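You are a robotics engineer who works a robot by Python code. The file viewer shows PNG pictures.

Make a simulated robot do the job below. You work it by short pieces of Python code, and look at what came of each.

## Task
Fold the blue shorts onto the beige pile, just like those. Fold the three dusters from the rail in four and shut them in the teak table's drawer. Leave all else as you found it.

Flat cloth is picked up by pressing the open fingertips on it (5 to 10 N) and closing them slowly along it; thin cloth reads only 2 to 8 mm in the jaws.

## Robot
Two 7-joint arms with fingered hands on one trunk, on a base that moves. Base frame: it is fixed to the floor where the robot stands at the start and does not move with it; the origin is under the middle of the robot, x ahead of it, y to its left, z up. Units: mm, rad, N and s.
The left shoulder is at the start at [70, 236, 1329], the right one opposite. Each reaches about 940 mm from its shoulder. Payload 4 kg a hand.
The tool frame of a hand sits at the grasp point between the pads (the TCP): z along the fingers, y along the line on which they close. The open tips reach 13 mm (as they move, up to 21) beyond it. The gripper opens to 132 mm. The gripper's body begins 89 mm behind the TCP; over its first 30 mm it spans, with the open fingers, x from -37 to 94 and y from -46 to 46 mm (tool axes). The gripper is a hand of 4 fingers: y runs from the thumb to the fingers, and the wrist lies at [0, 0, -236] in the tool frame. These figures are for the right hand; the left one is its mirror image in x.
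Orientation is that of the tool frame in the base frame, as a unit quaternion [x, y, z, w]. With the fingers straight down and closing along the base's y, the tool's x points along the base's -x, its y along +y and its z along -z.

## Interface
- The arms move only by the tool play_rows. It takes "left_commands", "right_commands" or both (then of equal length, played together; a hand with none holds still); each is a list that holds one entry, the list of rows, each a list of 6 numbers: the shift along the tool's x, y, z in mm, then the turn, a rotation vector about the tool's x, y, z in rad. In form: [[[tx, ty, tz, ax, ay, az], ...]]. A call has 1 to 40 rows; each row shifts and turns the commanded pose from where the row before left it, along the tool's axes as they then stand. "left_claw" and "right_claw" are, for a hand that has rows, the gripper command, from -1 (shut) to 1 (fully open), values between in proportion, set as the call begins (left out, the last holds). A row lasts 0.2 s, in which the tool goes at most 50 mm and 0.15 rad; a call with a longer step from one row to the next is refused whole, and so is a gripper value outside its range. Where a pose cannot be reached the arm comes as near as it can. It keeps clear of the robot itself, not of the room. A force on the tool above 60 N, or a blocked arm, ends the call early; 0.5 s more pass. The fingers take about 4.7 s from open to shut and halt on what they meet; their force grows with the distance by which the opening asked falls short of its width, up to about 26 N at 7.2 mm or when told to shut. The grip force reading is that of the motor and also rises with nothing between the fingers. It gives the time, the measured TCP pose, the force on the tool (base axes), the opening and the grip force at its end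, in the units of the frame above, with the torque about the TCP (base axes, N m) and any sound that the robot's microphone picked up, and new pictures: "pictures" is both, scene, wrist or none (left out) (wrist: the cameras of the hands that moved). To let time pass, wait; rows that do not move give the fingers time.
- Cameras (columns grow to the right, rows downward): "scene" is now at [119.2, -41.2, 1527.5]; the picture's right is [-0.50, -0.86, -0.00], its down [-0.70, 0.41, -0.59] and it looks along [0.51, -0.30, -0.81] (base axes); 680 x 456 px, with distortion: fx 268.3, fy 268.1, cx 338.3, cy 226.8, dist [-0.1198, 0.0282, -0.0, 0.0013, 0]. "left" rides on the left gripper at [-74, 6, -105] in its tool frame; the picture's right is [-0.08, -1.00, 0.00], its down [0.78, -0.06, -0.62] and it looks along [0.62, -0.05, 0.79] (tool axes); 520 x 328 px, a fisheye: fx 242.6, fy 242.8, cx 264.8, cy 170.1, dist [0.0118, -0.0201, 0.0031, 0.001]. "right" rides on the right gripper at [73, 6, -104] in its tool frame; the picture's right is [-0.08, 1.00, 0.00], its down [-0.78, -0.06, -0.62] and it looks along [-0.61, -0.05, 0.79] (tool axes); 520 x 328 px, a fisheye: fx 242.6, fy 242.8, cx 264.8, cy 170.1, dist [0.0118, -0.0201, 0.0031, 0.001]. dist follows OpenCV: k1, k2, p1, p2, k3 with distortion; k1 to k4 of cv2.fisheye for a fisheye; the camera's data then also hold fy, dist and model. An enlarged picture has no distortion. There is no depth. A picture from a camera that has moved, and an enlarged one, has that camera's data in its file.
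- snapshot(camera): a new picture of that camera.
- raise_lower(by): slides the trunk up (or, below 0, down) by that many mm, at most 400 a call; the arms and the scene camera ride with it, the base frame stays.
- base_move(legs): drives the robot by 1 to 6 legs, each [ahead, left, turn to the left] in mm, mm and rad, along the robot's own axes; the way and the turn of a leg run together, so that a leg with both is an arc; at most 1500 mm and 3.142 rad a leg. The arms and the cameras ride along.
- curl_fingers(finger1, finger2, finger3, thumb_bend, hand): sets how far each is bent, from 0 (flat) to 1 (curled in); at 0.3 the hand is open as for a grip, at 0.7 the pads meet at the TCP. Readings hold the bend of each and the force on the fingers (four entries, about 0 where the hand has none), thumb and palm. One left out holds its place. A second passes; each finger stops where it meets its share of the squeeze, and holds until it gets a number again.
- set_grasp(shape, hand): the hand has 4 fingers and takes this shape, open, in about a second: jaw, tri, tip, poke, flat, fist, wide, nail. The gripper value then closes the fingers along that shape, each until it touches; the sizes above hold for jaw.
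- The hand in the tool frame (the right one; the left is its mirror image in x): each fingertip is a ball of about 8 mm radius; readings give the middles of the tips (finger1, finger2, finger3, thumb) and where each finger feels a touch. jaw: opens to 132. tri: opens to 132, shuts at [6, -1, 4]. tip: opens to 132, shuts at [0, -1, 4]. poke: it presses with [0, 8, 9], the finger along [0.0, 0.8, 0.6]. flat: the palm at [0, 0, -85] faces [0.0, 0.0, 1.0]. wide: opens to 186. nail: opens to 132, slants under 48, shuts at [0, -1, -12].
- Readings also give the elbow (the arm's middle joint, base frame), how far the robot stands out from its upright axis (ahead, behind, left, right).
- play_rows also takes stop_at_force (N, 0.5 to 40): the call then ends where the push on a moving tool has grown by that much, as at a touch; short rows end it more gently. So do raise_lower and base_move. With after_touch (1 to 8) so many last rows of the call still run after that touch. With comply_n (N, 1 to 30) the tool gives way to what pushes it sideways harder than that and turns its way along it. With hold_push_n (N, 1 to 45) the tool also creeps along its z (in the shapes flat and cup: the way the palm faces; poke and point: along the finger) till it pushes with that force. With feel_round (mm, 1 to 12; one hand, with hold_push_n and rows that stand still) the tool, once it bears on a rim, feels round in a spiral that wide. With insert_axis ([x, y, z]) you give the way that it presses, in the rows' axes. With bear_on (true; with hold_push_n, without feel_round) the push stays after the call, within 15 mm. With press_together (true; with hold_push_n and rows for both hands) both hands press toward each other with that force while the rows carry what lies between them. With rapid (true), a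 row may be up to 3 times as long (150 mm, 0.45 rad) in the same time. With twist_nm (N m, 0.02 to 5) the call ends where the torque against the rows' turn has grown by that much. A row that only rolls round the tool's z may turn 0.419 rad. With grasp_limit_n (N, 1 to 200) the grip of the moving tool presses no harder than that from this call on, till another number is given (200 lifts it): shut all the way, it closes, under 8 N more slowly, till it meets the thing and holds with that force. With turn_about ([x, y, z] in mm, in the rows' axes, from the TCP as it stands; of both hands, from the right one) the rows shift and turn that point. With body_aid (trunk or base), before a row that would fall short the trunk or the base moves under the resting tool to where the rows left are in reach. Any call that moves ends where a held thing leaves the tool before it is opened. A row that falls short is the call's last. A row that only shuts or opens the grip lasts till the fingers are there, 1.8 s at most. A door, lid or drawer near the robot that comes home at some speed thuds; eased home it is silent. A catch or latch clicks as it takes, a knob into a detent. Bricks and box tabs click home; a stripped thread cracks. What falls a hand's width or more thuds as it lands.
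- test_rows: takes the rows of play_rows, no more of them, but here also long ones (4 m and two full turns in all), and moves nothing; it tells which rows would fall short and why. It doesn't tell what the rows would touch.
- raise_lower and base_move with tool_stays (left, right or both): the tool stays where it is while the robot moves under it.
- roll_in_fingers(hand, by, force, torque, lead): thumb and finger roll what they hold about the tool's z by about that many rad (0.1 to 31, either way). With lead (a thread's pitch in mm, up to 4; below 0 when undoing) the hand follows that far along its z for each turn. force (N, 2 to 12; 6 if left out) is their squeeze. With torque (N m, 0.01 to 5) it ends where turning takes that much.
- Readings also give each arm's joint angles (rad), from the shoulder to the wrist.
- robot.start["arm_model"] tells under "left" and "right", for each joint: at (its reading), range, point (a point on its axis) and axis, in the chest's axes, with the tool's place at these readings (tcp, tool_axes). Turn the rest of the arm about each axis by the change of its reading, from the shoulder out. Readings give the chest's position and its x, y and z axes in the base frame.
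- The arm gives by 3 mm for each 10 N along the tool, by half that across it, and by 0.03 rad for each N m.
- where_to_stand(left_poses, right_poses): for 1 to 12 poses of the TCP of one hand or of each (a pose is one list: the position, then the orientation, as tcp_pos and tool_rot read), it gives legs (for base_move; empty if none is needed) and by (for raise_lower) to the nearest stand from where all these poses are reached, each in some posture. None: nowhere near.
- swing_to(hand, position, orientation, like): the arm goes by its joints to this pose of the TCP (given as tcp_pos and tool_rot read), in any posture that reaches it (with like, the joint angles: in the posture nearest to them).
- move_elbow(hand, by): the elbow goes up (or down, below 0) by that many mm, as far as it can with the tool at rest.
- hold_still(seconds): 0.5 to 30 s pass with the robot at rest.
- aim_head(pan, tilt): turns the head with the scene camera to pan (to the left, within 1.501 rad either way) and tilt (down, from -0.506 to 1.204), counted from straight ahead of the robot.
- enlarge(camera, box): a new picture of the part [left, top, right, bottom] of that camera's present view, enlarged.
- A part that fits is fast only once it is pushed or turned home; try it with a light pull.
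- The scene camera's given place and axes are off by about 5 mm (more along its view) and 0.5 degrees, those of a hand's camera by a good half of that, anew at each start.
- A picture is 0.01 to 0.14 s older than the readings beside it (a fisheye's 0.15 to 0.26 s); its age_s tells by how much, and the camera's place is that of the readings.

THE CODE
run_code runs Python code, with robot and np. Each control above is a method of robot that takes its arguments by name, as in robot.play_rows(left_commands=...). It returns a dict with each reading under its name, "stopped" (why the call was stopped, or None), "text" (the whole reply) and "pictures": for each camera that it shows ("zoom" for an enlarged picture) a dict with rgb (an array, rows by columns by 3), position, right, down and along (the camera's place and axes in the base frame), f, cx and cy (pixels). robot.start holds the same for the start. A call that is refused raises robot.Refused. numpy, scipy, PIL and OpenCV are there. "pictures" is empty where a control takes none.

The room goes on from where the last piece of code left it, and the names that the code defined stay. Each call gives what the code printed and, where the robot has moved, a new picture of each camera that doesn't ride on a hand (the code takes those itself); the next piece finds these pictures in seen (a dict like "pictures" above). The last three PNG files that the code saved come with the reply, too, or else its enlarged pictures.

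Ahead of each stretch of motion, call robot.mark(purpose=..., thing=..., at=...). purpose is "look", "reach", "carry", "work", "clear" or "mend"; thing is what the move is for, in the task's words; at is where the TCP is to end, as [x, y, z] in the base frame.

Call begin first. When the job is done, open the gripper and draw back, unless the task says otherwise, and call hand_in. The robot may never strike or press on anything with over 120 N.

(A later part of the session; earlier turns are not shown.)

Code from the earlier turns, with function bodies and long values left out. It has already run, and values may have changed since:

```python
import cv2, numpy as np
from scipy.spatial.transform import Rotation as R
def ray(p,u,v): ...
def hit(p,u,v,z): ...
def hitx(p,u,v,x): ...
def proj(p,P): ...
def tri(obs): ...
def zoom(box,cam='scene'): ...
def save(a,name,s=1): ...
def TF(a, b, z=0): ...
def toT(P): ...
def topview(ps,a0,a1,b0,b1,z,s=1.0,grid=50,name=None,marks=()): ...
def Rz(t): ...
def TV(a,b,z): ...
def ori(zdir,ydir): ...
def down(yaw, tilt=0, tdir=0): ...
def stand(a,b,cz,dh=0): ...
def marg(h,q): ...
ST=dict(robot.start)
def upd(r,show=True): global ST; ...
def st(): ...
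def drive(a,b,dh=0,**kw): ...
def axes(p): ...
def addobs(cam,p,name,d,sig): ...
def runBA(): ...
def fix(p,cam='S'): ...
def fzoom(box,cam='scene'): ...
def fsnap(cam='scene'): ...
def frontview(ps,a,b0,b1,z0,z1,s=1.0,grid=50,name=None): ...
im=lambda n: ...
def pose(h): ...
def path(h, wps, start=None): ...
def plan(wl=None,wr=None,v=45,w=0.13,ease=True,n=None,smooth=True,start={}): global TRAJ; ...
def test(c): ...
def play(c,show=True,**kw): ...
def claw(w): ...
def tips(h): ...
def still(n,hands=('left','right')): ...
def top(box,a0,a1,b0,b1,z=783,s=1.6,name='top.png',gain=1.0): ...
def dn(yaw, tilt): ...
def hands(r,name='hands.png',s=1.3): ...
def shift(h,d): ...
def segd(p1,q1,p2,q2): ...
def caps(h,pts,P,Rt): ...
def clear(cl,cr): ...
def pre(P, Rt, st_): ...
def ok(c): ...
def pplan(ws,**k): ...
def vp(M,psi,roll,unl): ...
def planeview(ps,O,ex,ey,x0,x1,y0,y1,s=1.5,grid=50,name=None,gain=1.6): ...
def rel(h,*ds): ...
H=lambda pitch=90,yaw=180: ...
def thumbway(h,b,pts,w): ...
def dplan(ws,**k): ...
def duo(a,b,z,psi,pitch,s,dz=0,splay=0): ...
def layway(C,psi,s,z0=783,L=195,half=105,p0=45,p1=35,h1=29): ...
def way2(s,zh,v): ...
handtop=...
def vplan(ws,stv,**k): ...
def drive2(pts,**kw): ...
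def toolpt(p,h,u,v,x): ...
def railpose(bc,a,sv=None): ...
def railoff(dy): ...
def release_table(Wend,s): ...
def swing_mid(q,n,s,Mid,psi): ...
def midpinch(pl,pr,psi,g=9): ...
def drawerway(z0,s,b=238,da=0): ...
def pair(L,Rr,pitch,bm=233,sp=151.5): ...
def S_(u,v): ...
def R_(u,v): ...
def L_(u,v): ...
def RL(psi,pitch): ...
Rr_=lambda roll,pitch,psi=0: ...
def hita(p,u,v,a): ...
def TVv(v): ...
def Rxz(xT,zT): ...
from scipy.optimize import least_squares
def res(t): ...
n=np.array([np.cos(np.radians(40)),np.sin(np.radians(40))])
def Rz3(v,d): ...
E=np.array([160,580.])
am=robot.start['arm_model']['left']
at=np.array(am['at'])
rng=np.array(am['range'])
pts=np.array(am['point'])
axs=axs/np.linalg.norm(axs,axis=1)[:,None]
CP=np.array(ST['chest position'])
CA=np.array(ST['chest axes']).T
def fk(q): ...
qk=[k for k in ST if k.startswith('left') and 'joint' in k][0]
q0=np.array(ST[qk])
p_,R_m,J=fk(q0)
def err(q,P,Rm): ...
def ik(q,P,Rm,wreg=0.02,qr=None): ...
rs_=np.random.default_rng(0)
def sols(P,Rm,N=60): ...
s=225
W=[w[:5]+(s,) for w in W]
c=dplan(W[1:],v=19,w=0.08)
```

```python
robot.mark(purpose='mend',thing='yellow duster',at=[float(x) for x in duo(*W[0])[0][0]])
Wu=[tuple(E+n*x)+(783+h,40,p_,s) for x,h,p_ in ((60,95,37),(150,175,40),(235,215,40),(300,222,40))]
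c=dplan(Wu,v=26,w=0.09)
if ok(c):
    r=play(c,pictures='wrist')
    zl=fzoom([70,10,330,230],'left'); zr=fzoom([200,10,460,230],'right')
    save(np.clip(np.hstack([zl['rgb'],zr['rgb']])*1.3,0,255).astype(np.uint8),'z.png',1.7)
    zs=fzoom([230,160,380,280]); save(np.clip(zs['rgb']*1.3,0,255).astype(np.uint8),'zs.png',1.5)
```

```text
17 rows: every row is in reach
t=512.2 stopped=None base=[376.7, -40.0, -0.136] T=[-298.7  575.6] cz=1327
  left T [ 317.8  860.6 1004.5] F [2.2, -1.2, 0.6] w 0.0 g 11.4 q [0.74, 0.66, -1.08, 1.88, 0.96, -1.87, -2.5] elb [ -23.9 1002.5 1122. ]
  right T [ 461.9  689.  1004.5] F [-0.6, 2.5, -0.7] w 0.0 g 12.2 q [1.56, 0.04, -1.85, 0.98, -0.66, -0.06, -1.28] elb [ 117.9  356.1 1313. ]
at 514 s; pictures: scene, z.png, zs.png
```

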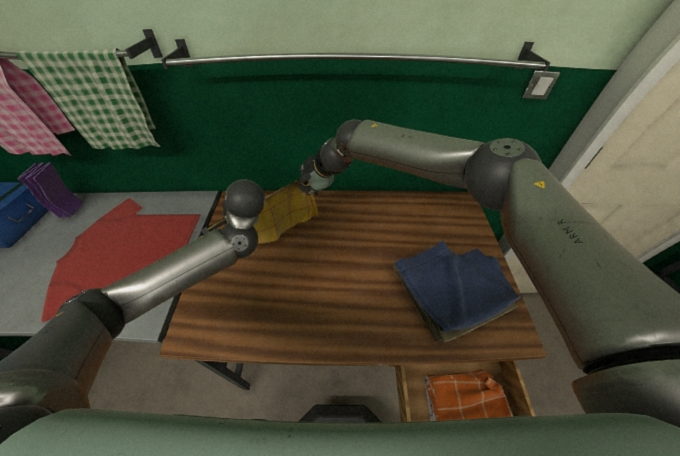

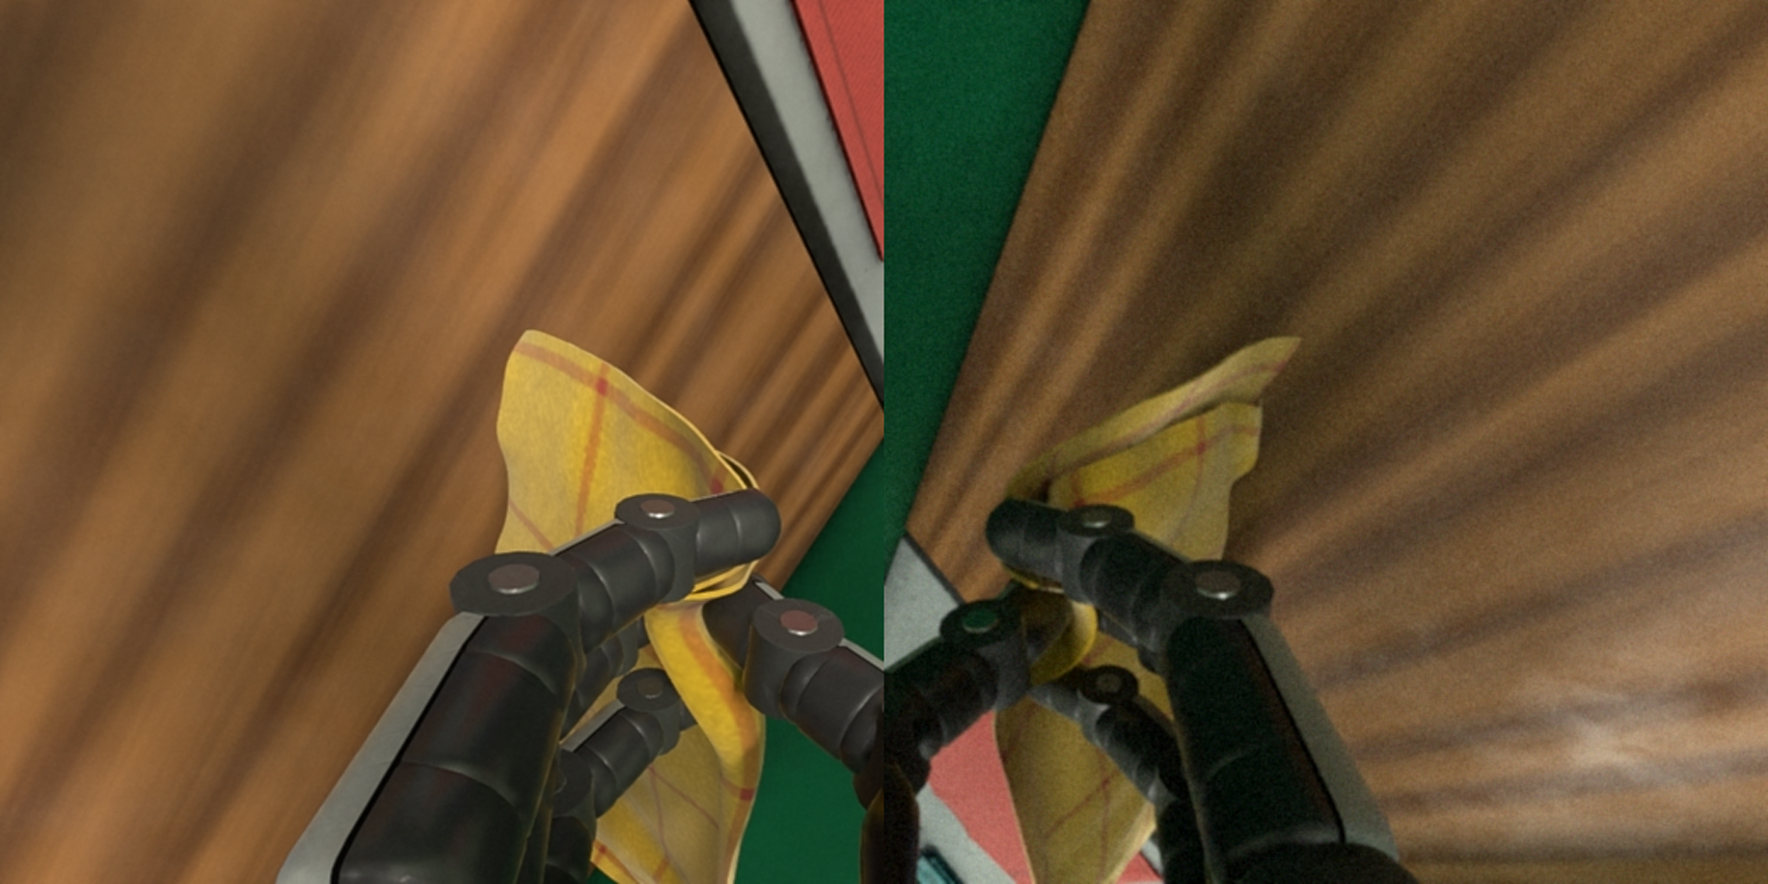

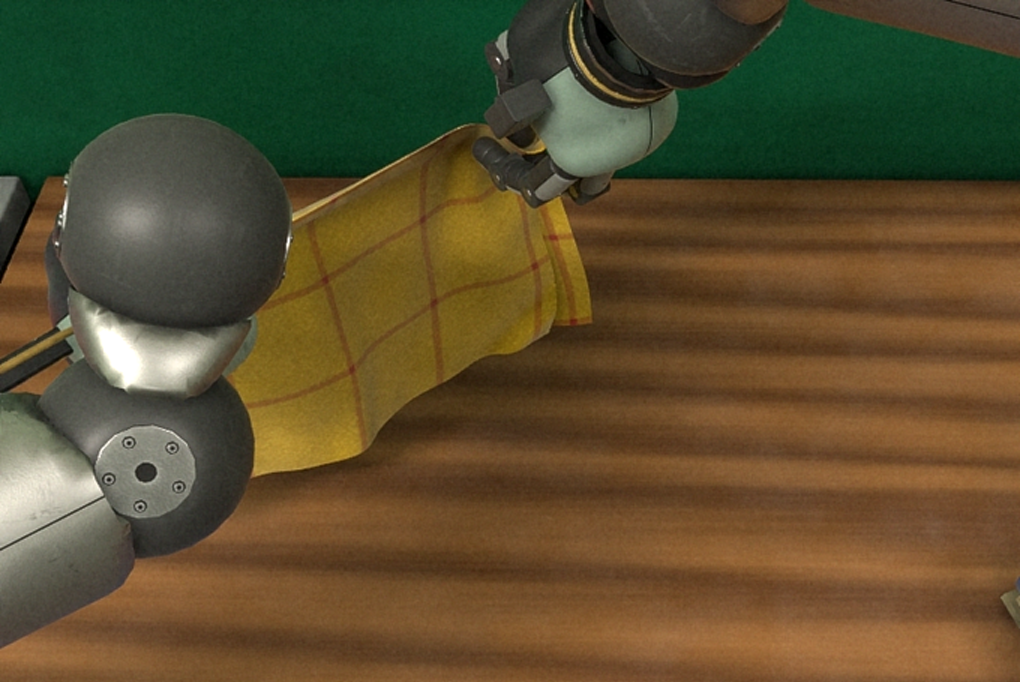

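```python
W=[tuple(E+n*x)+(783+h,40,p_,s) for x,h,p_ in ((286,194,40),(262,179,40),(196,172,40),(150,148,40),(86,100,38),(36,55,35),(0,29,35))]
robot.mark(purpose='work',thing='yellow duster',at=[float(x) for x in duo(*W[-1])[0][0]])
c=dplan(W,v=19,w=0.08)
if ok(c):
    r=play(c,pictures='wrist')
    zl=fzoom([220,20,440,280],'left'); zr=fzoom([90,20,310,280],'right')
    save(np.clip(np.hstack([zl['rgb'],zr['rgb']])*1.3,0,255).astype(np.uint8),'z.png',1.6)
    S,zz=top([230,200,420,350],20,440,410,850,783,1.8)
```

```text
22 rows: every row is in reach
t=519.1 stopped=None base=[376.7, -40.0, -0.136] T=[-298.7  575.6] cz=1328
  left T [ 88.6 664.9 810.9] F [1.9, -0.2, 0.8] w 0.0 g 12.4 q [0.77, 0.37, -1.92, 1.9, 0.75, -1.93, -1.43] elb [  -6.9  911.4 1080.2]
  right T [231.9 493.9 810. ] F [0.4, 1.5, -0.5] w 0.0 g 12.3 q [1.31, 0.67, -2.14, 1.81, -0.23, -0.51, -1.48] elb [  45.1  145.5 1238. ]
at 519 s; pictures: scene, z.png, top.png
```

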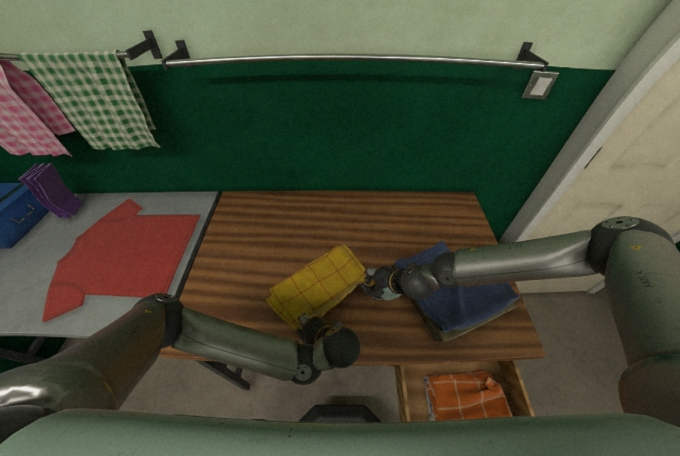

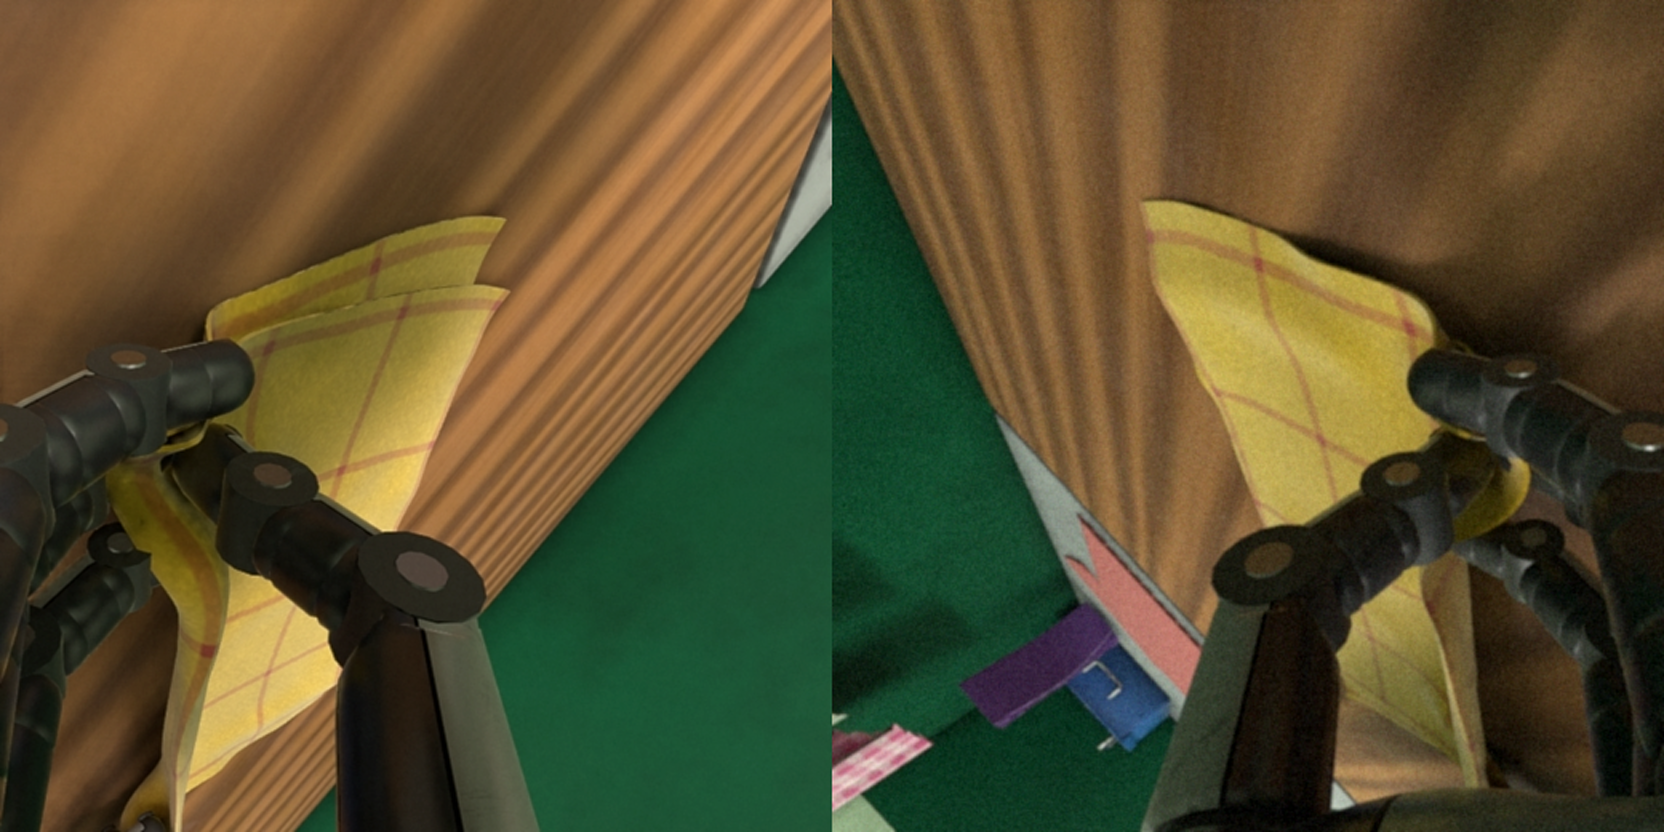

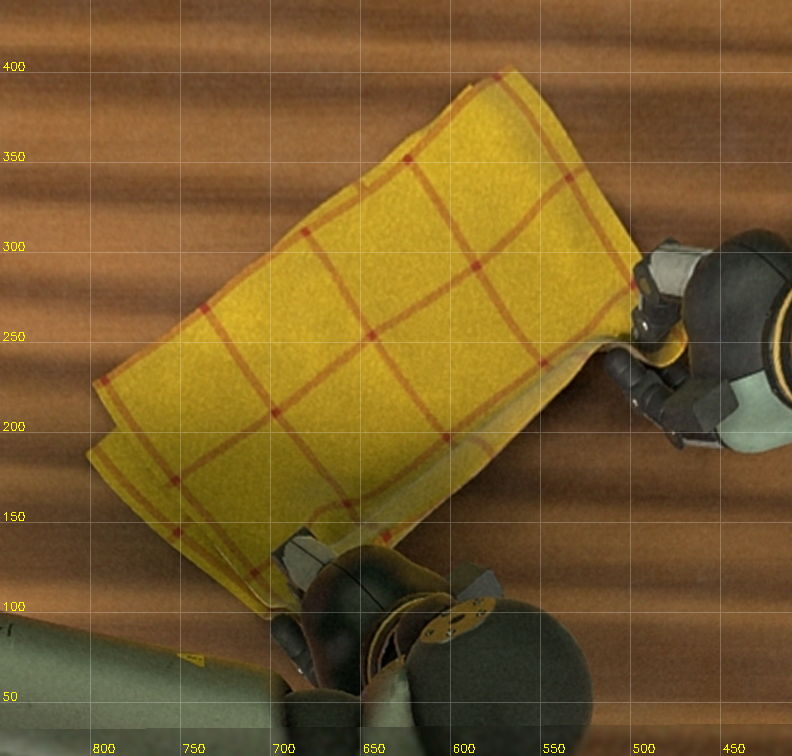

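```python
robot.mark(purpose='clear',thing='yellow duster',at=[float(x) for x in TF(55,640,852)])
q,n=release_table(W[-1],225)
a_=q-30*n; b_=q-42*n
w1=duo(a_[0],a_[1],812,40,25,227); w2=duo(b_[0],b_[1],852,37,20,227)
wl=[w1[0],w2[0],(TF(135,735,880),RL(-2,12)),(TF(210.6,799.6,826),RL(-42,15))]
wr=[w1[1],w2[1],(TF(165,560,880),RL(-8,6)),(TF(136,668,835),RL(-52,0))]
c=plan(wl,wr,v=26,w=0.11)
g=ok(c)
g2=ok(plan(wl+[(TF(210.6,799.6,800),RL(-42,15))]*2,wr+[(TF(136,668,796),RL(-52,0)),(TF(109,660,796),RL(-44,0))],v=26,w=0.11))
qq=np.array(ST[qk])
for P,Rm in wl: qq,e=ik(qq,P,Rm,0.003); print(np.round(qq,2).tolist(),round(e,4),np.round(toT(fk(qq)[2][3])),np.round(toT(fk(qq)[2][4])))
```

```text
20 rows: left hand would fall short: row 14, 15, 16, 17, 18, 19, 20 (row 14: the arm would meet the robot's body; short by 8.0 mm and 0.052 rad; another posture of the arm reaches the last pose; with body_aid the robot looks for a place from which the rows are in reach)
23 rows: left hand would fall short: row 14, 15, 16, 17, 18, 19 (row 14: the arm would meet the robot's body; short by 10.0 mm and 0.052 rad; another posture of the arm reaches the last pose; with body_aid the robot looks for a place from which the rows are in reach)
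[0.62, 0.4, -1.73, 1.96, 0.82, -1.91, -1.62] 0.0 [ -41.  920. 1052.] [ -56.  643. 1001.]
[0.61, 0.43, -1.63, 2.08, 0.84, -1.98, -1.76] 0.0 [ -43.  930. 1055.] [ -51.  648. 1040.]
[-0.06, 0.18, -0.39, 2.15, 0.25, -1.84, -3.0] 0.0001 [-222.  865.  981.] [  17.  750. 1075.]
[0.27, -0.31, 0.64, 1.65, -1.47, -1.75, -3.0] 0.0634 [-114.  724. 1010.] [ 120.  881. 1012.]
at 520 s; pictures: scene, h0.png
```

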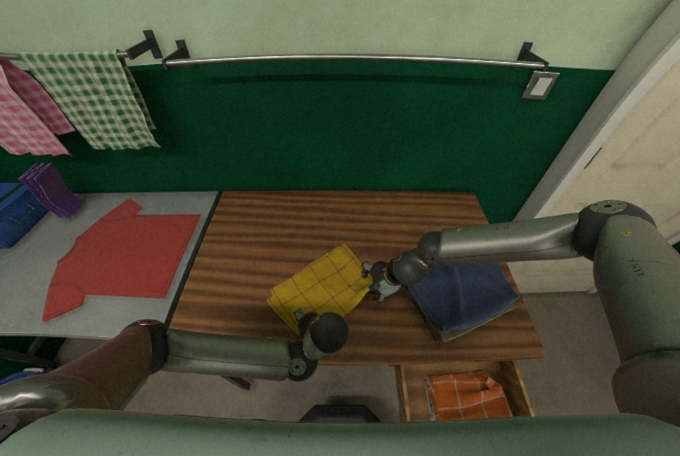

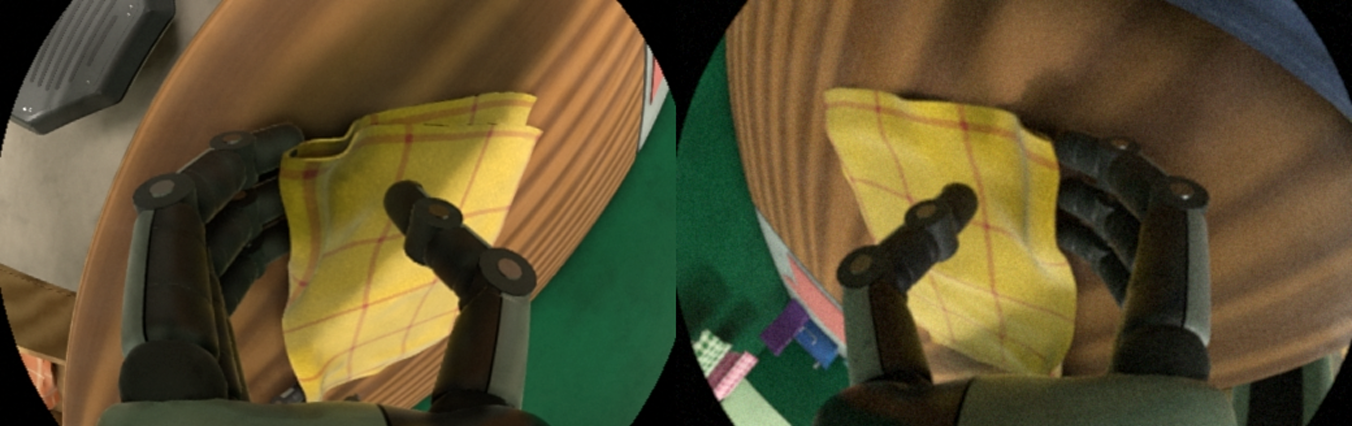

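```python
st0=(TF(75,680,935),RL(35,20)); en=(TF(200,790,935),RL(-42,15))
qa=np.array(ST[qk])
for P,Rm in (w1[0],w2[0],st0): qa,e=ik(qa,P,Rm,0.003)
qb,e=ik(np.array([1.6,0.4,-2.15,1.7,-0.95,-0.1,-1.0]),*en,0.003); print(np.round(qa,2).tolist(),np.round(qb,2).tolist(),e)
box=np.array([[x,y,z] for x in (-94,50) for y in (-50,50) for z in (-125,-89)]+[[x,y,z] for x in (-35,35) for y in (-60,60) for z in (-45,13)])
for t in np.linspace(0,1,11):
    p_,Rr,J=fk(qa+(qb-qa)*t); B=np.array([toT(p_+Rr@b) for b in box])
    print(round(t,1),np.round(toT(p_)),'lowest',round(B[:,2].min()),'elb',np.round(toT(J[3])),'wr',np.round(toT(J[5])))
```

```text
[0.11, 0.4, -0.84, 2.32, 0.0, -2.01, -1.67] [1.79, 0.87, -2.16, 2.02, -0.88, -0.15, -1.23] 1.044884306325709e-05
0.0 [ 77. 684. 923.] lowest 888 elb [-171.  928. 1002.] wr [   3.  647. 1144.]
0.1 [130. 643. 946.] lowest 899 elb [-123.  941. 1019.] wr [   5.  630. 1146.]
0.2 [165. 603. 967.] lowest 912 elb [ -79.  954. 1045.] wr [   8.  620. 1143.]
0.3 [184. 570. 978.] lowest 920 elb [ -41.  968. 1076.] wr [  15.  619. 1136.]
0.4 [193. 550. 978.] lowest 919 elb [  -9.  982. 1114.] wr [  27.  628. 1127.]
0.5 [198. 548. 968.] lowest 911 elb [  14.  996. 1154.] wr [  44.  644. 1119.]
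0.6 [201. 567. 951.] lowest 899 elb [  29. 1009. 1197.] wr [  65.  670. 1115.]
0.7 [205. 604. 935.] lowest 886 elb [  36. 1023. 1241.] wr [  89.  702. 1117.]
0.8 [208. 658. 925.] lowest 881 elb [  36. 1037. 1284.] wr [ 114.  741. 1125.]
0.9 [207. 723. 924.] lowest 888 elb [  27. 1051. 1324.] wr [ 137.  784. 1141.]
1.0 [200. 790. 935.] lowest 907 elb [  12. 1064. 1361.] wr [ 155.  831. 1163.]
at 520 s; pictures: none, as the robot has not moved
```

```python
st0=(TF(120,760,940),RL(32,26))
qa=np.array(ST[qk])
for P,Rm in (w1[0],w2[0],st0): qa,e=ik(qa,P,Rm,0.003)
for t in np.linspace(0,1,6):
    p_,Rr,J=fk(qa+(qb-qa)*t); B=np.array([toT(p_+Rr@b) for b in box]); print(round(t,1),np.round(toT(p_)),'lowest',round(B[:,2].min()))
c=plan([w1[0],w2[0],st0],[w1[1],w2[1],(TF(160,480,895),RL(8,10))],v=26,w=0.11)
if ok(c):
    r=play(c,left_claw=claw(20),right_claw=claw(40))
    robot.mark(purpose='mend',thing='yellow duster',at=[float(x) for x in TF(210,800,800)])
    try:
        r=robot.swing_to(hand='left',position=[float(x) for x in en[0]],orientation=[float(x) for x in R.from_matrix(en[1]).as_quat()],like=[float(x) for x in qb]); upd(r)
    except robot.Refused as e_: print('refused',e_)
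    S,zz=top([230,200,420,350],20,440,410,850,783,1.8)
```

```text
0.0 [120. 760. 940.] lowest 902
0.2 [226. 722. 992.] lowest 936
0.4 [ 272.  663. 1017.] lowest 958
0.6 [272. 639. 994.] lowest 934
0.8 [246. 685. 950.] lowest 900
1.0 [200. 790. 935.] lowest 907
11 rows: every row is in reach
t=523.2 stopped=None base=[376.7, -40.0, -0.136] T=[-298.7  575.6] cz=1327
  left T [120.1 760.3 939.7] F [1.4, 0.3, 0.3] w 19.5 g 0.0 q [0.11, 0.54, -0.7, 2.35, 0.11, -1.95, -1.91] elb [-174.2  972.1 1023.1]
  right T [160.6 480.  894.8] F [0.4, -0.1, -0.7] w 39.6 g 0.0 q [1.55, 0.47, -1.95, 1.98, -1.18, -0.34, -0.24] elb [  92.5  209.  1308.1]
t=527.4 stopped=None base=[376.7, -40.0, -0.136] T=[-298.7  575.6] cz=1328
  left T [200.4 791.8 934.7] F [1.4, 0.6, -0.2] w 19.5 g 0.0 q [1.75, 0.9, -2.11, 2.03, -0.91, -0.16, -1.25] elb [   4.1 1067.3 1353.9]
  right T [160.7 480.5 894.7] F [0.8, 0.1, -0.7] w 39.6 g 0.1 q [1.54, 0.47, -1.95, 1.98, -1.18, -0.34, -0.24] elb [  92.5  209.  1308.1]
at 527 s; pictures: scene, top.png
```

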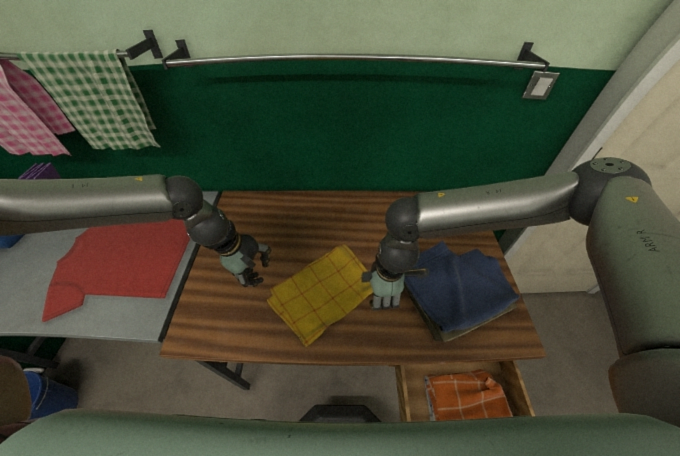

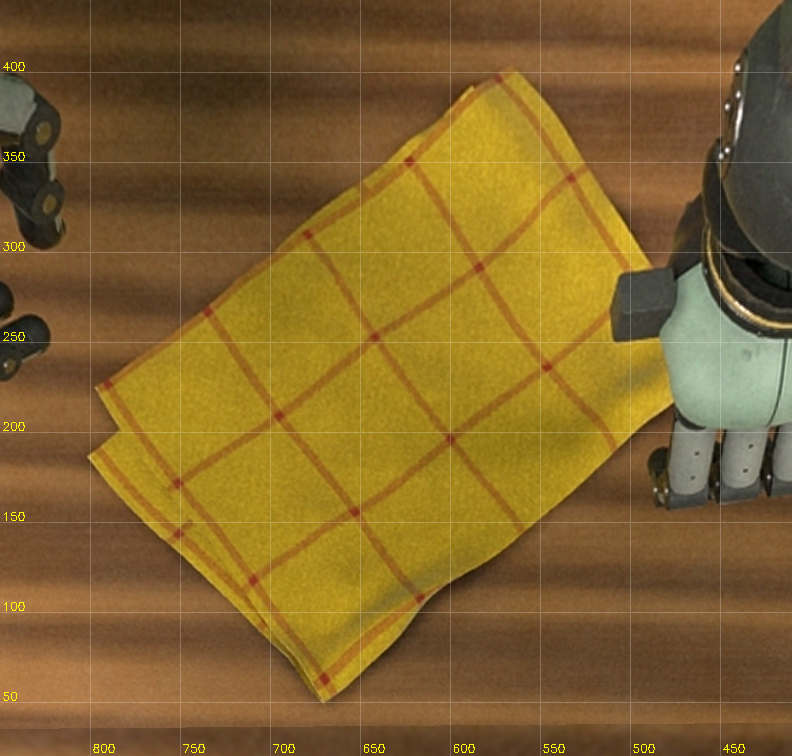

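```python
wl=[(TF(207,797,865),RL(-42,15)),(TF(210,798.3,812),RL(-42,15))]
wr=[(TF(145,600,875),RL(-28,4)),(TF(136,676,828),RL(-54,0))]
c=plan(wl,wr,v=24,w=0.11)
if ok(c) and ok(plan(wl+[(TF(210,798.3,800),RL(-42,15))]*2,wr+[(TF(136,676,796),RL(-54,0)),(TF(109,668,796),RL(-46,0))],v=26,w=0.11)):
    r=play(c,pictures='wrist'); hands(r)
    PL=fsnap('left'); PR=fsnap('right'); print(tips('left')); print(tips('right'))
    handtop(PL,PR,30,260,600,850,785,3.0)
```

```text
12 rows: every row is in reach
15 rows: every row is in reach
t=531.0 stopped=None base=[376.7, -40.0, -0.136] T=[-298.7  575.6] cz=1327
  left T [209.  797.2 811.6] F [1.5, 0.4, 0.0] w 19.5 g 0.1 q [1.49, 0.8, -2.18, 1.78, -0.67, -0.24, -1.42] elb [  28.  1041.5 1288. ]
  right T [137.1 675.  829.3] F [0.7, 0.2, -0.5] w 39.6 g 0.0 q [1.35, -0.12, -1.9, 1.34, -1.23, -0.15, 0.84] elb [ 100.8  411.5 1243.1]
[[212.6 825.5 802.5]
 [197.2 807.8 802.3]
 [181.7 791.1 802.3]
 [223.6 783.7 812.9]]
[[101.8 684.2 824.3]
 [120.6 698.1 824.4]
 [139.  711.8 823.7]
 [155.3 650.6 825.1]]
at 531 s; pictures: scene, hands.png, tv.png
```

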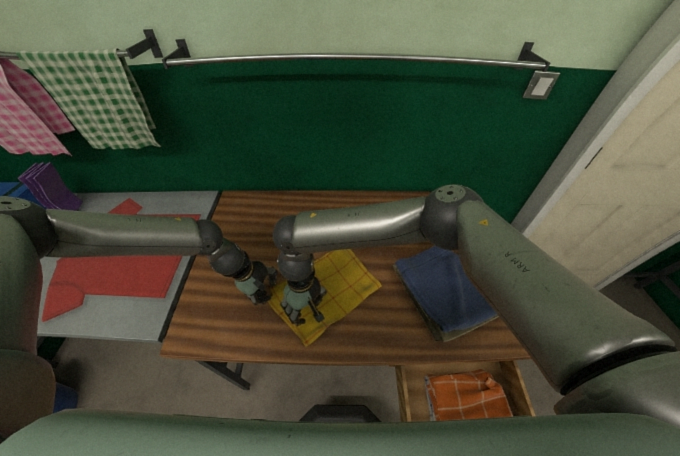

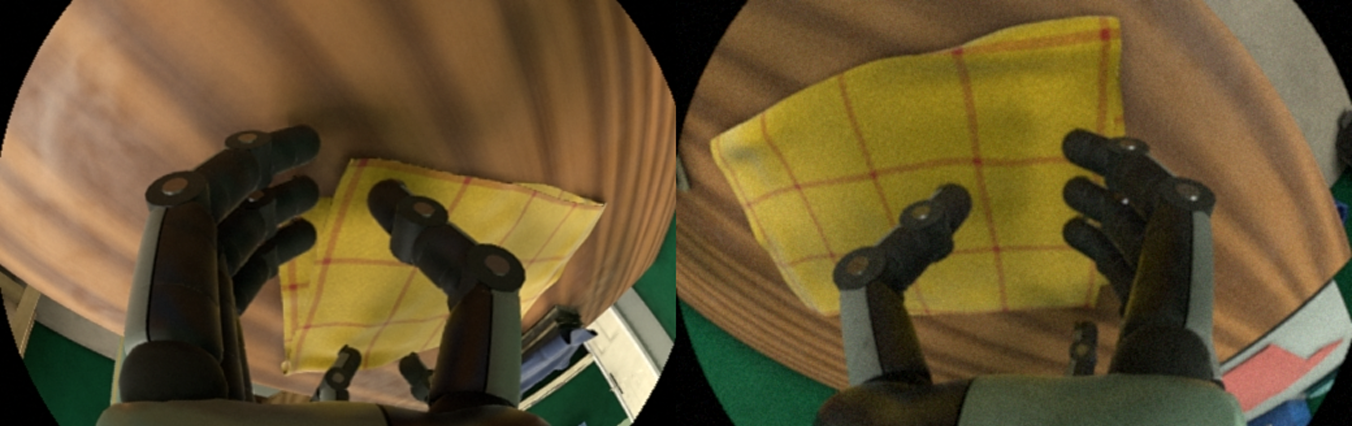

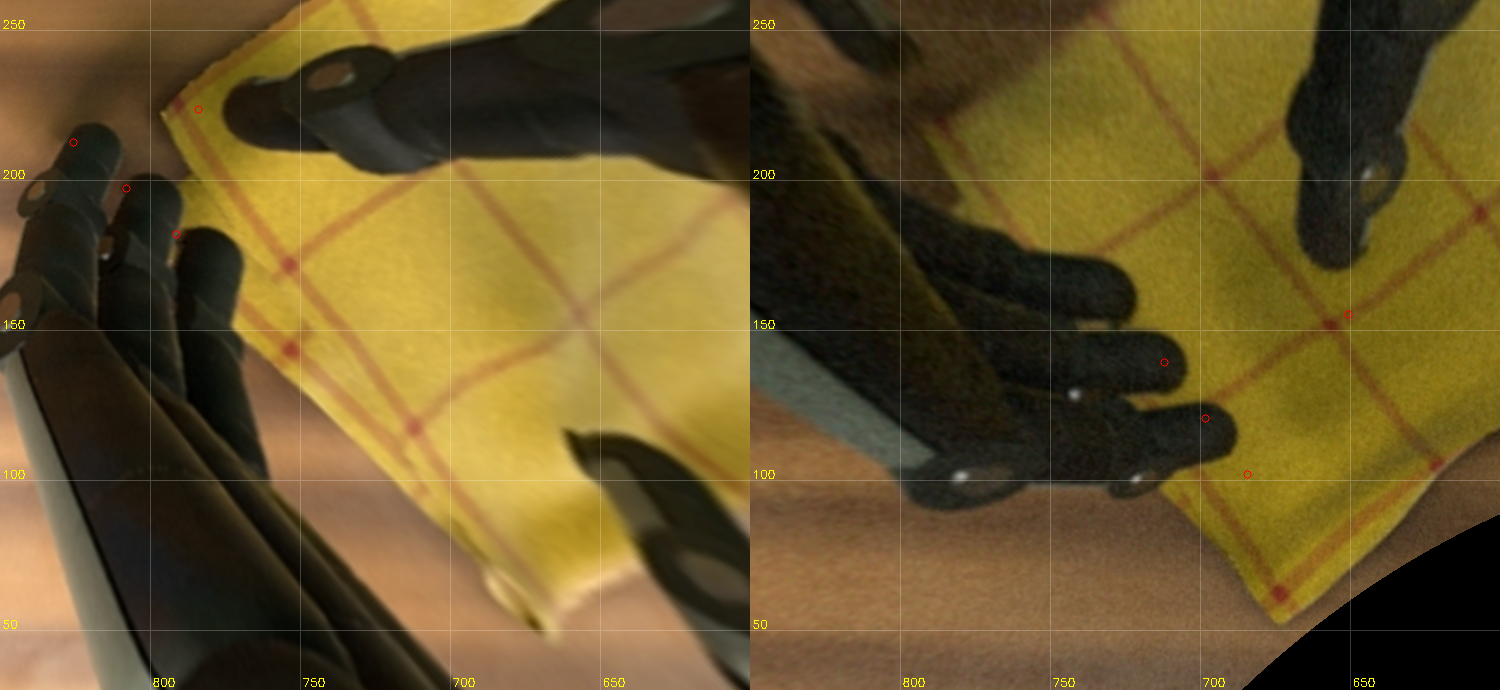

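```python
robot.mark(purpose='work',thing='yellow duster',at=[float(x) for x in TF(110,667,797)])
c=plan([(TF(208.5,798.8,802),RL(-42,15))],[(TF(136,675,801),RL(-54,0))],v=9,ease=False); play(c,show=False)
r=play(still(7,('left',)),hold_push_n=5,bear_on=True); print(tips('left'))
r=play(still(6,('right',)),hold_push_n=3); print(tips('right'))
PL=fsnap('left'); z0_=fzoom([190,100,330,260],'left')
pT=toT(pose('right')[0])
c=plan(None,[(TF(pT[0]-25.5,pT[1]-7.5,pT[2]),RL(-46.5,0))],v=4,w=0.03)
r=play(c,hold_push_n=3)
z1_=fzoom([190,100,330,260],'left'); save(np.clip(np.hstack([z0_['rgb'],z1_['rgb']])*1.4,0,255).astype(np.uint8),'z.png',1.6)
PL=fsnap('left'); PR=fsnap('right'); handtop(PL,PR,10,420,430,850,785,1.7)
S,zz=top([230,200,420,360],10,440,410,850,783,1.8)
```

```text
t=533.9 stopped=None base=[376.7, -40.0, -0.136] T=[-298.7  575.6] cz=1327
  left T [209.5 798.1 799.1] F [0.9, 1.6, 5.9] w 19.5 g 0.0 q [1.46, 0.78, -2.18, 1.75, -0.64, -0.23, -1.44] elb [  29.5 1038.6 1280.9]
  right T [134.6 675.7 800.5] F [0.7, 0.0, -0.4] w 39.6 g 0.0 q [1.3, -0.14, -1.93, 1.27, -1.18, -0.17, 0.8] elb [  93.7  417.4 1224.9]
[[213.1 826.3 789.9]
 [197.6 808.6 789.8]
 [182.5 791.5 789.9]
 [224.1 784.6 800.5]]
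t=535.3 stopped=None base=[376.7, -40.0, -0.136] T=[-298.7  575.6] cz=1327
  left T [210.  797.2 799.9] F [1.5, 1.1, 6.1] w 19.5 g 0.1 q [1.46, 0.78, -2.18, 1.75, -0.64, -0.23, -1.44] elb [  29.5 1037.5 1281.2]
  right T [135.1 676.2 796.2] F [0.5, -0.2, 3.1] w 39.6 g 0.0 q [1.29, -0.14, -1.94, 1.26, -1.18, -0.17, 0.8] elb [  93.9  418.5 1223. ]
[[ 99.9 685.8 791.2]
 [118.9 699.5 791.4]
 [137.4 713.  790.7]
 [153.  651.6 791.9]]
t=537.8 stopped=None base=[376.7, -40.0, -0.136] T=[-298.7  575.6] cz=1327
  left T [209.8 796.8 800.2] F [1.8, -0.5, 4.0] w 19.8 g 0.1 q [1.46, 0.78, -2.18, 1.75, -0.64, -0.23, -1.44] elb [  29.5 1038.7 1280.9]
  right T [110.1 668.9 796.4] F [2.6, 0.1, 4.1] w 39.9 g 0.1 q [1.3, -0.11, -1.96, 1.38, -1.17, -0.2, 0.75] elb [  96.5  407.8 1223.2]
at 538 s; pictures: scene, z.png, tv.png, top.png
```

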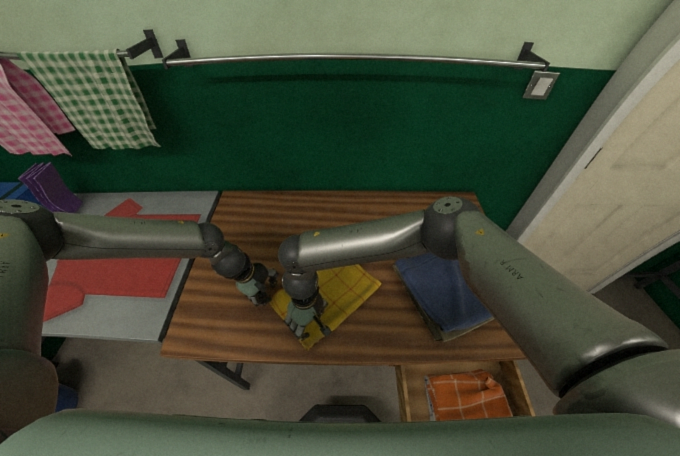

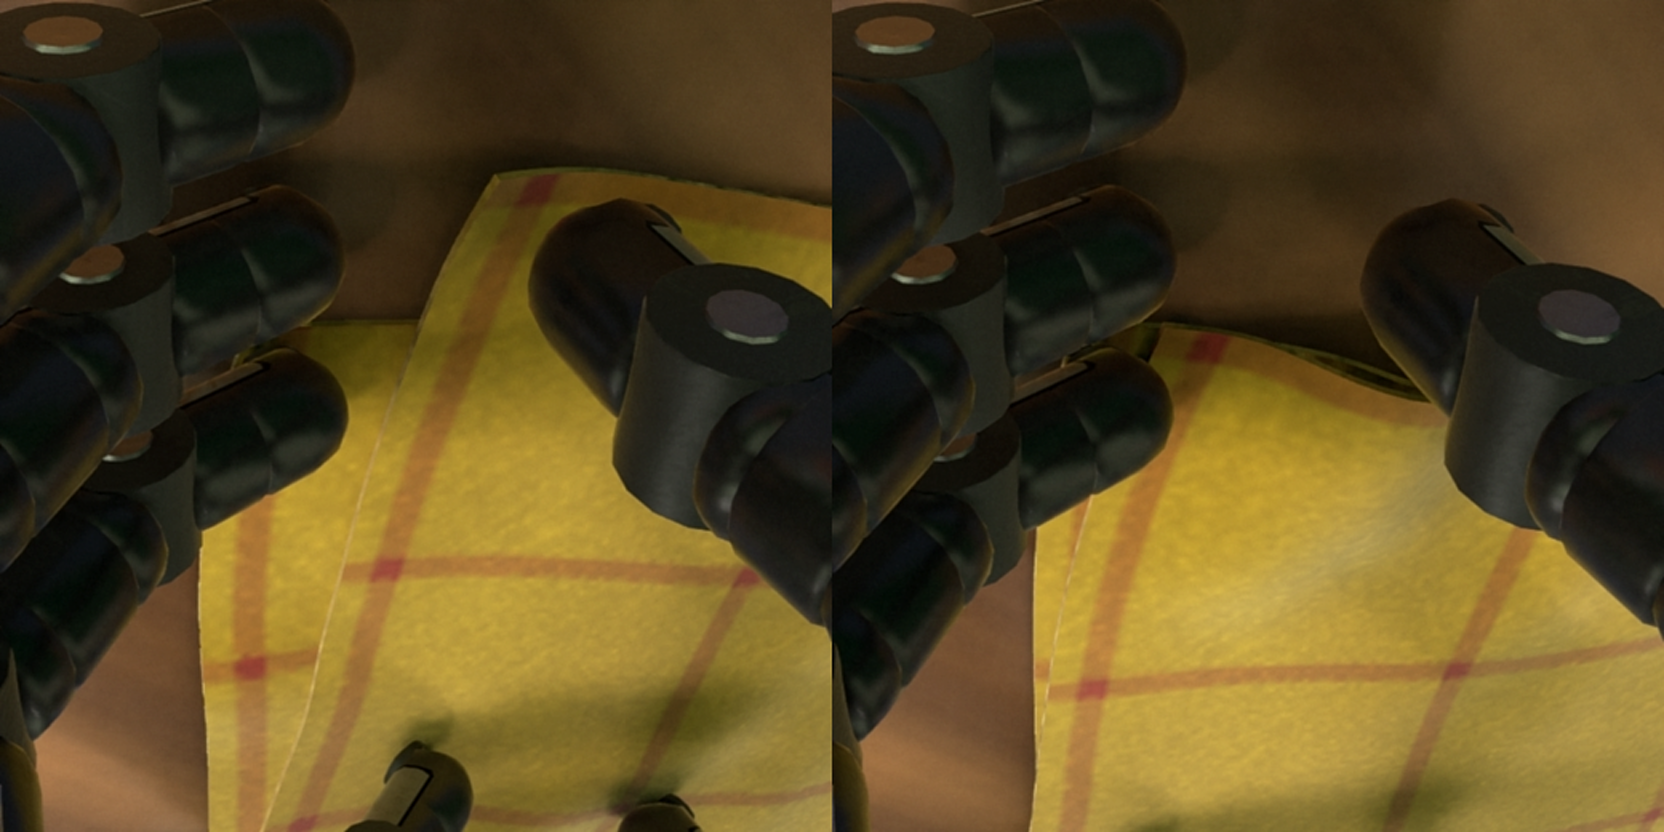

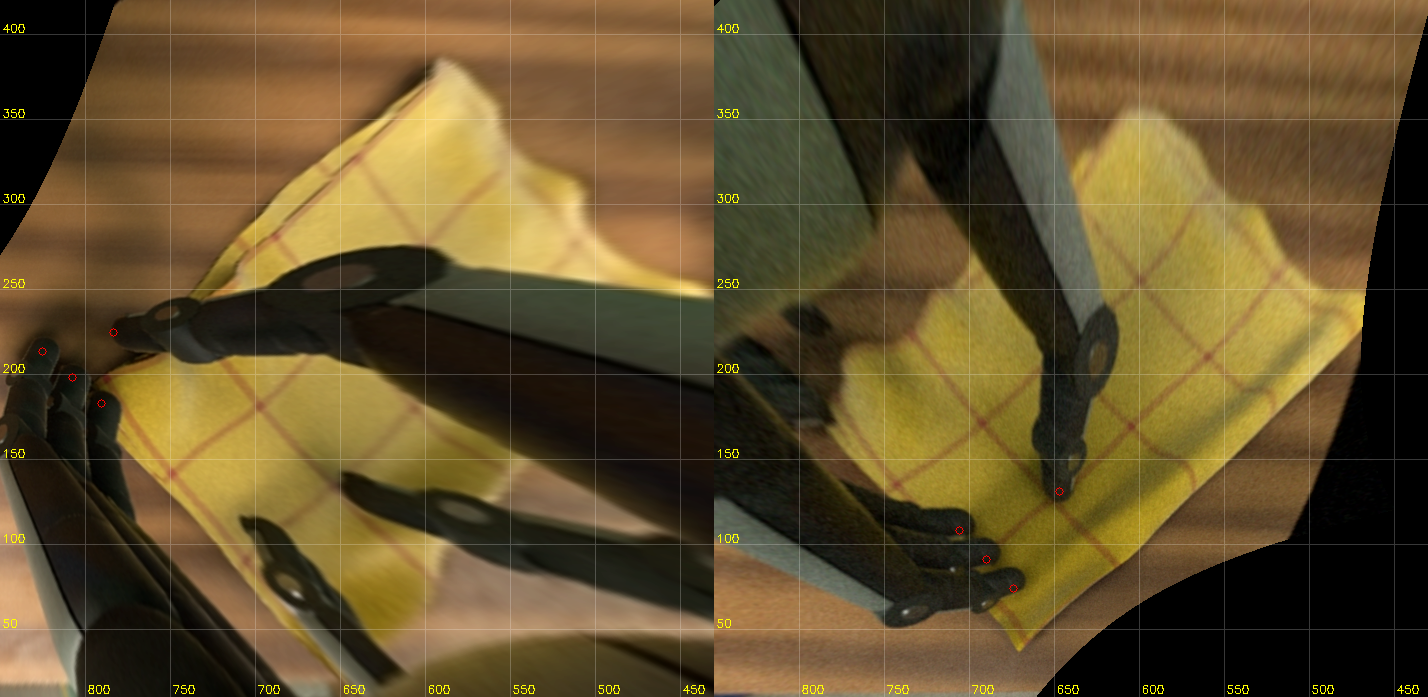

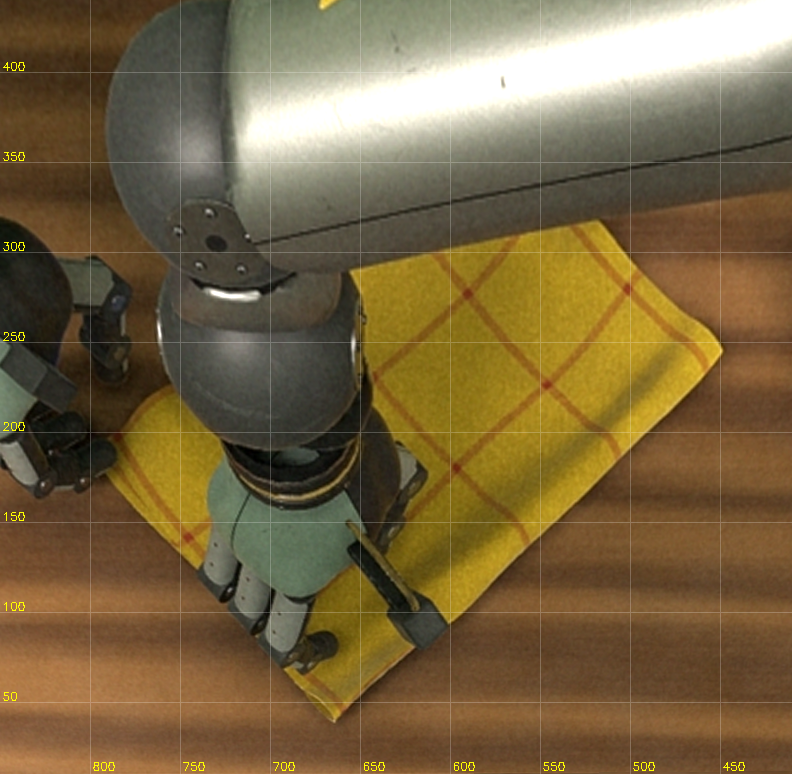

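```python
robot.mark(purpose='reach',thing='yellow duster',at=[float(x) for x in TF(259,670,797)])
wl=[(TF(211,796,828),RL(-42,14)),(TF(240,730,848),RL(-45,6)),(TF(261,671,842),RL(-47,0))]
wr=[(TF(111,667,826),RL(-46.5,0)),(TF(130,620,846),RL(-47,0)),(TF(149,567,842),RL(-47,0))]
c=plan(wl,wr,v=22,w=0.1)
if ok(c):
    r=play({k:[v[0][:3]] for k,v in c.items()},show=False)
    r=play({k:[v[0][3:]] for k,v in c.items()},left_claw=claw(46),right_claw=claw(46),pictures='wrist'); hands(r)
    PL=fsnap('left'); PR=fsnap('right'); handtop(PL,PR,10,420,430,850,785,1.7)
    S,zz=top([230,200,420,360],10,440,410,850,783,1.8)
```

```text
10 rows: every row is in reach
t=541.1 stopped=None base=[376.7, -40.0, -0.136] T=[-298.7  575.6] cz=1328
  left T [260.2 671.2 840.1] F [1.7, 0.1, -0.3] w 45.6 g 0.2 q [1.52, 0.25, -2.09, 1.35, -1.04, 0.06, -1.26] elb [ 111.2  870.5 1295.9]
  right T [149.2 566.5 841.4] F [0.7, 0.0, -0.4] w 44.4 g 0.1 q [1.4, 0.18, -1.91, 1.62, -1.22, -0.19, 0.69] elb [ 110.7  306.8 1260. ]
at 541 s; pictures: scene, hands.png, tv.png, top.png
```

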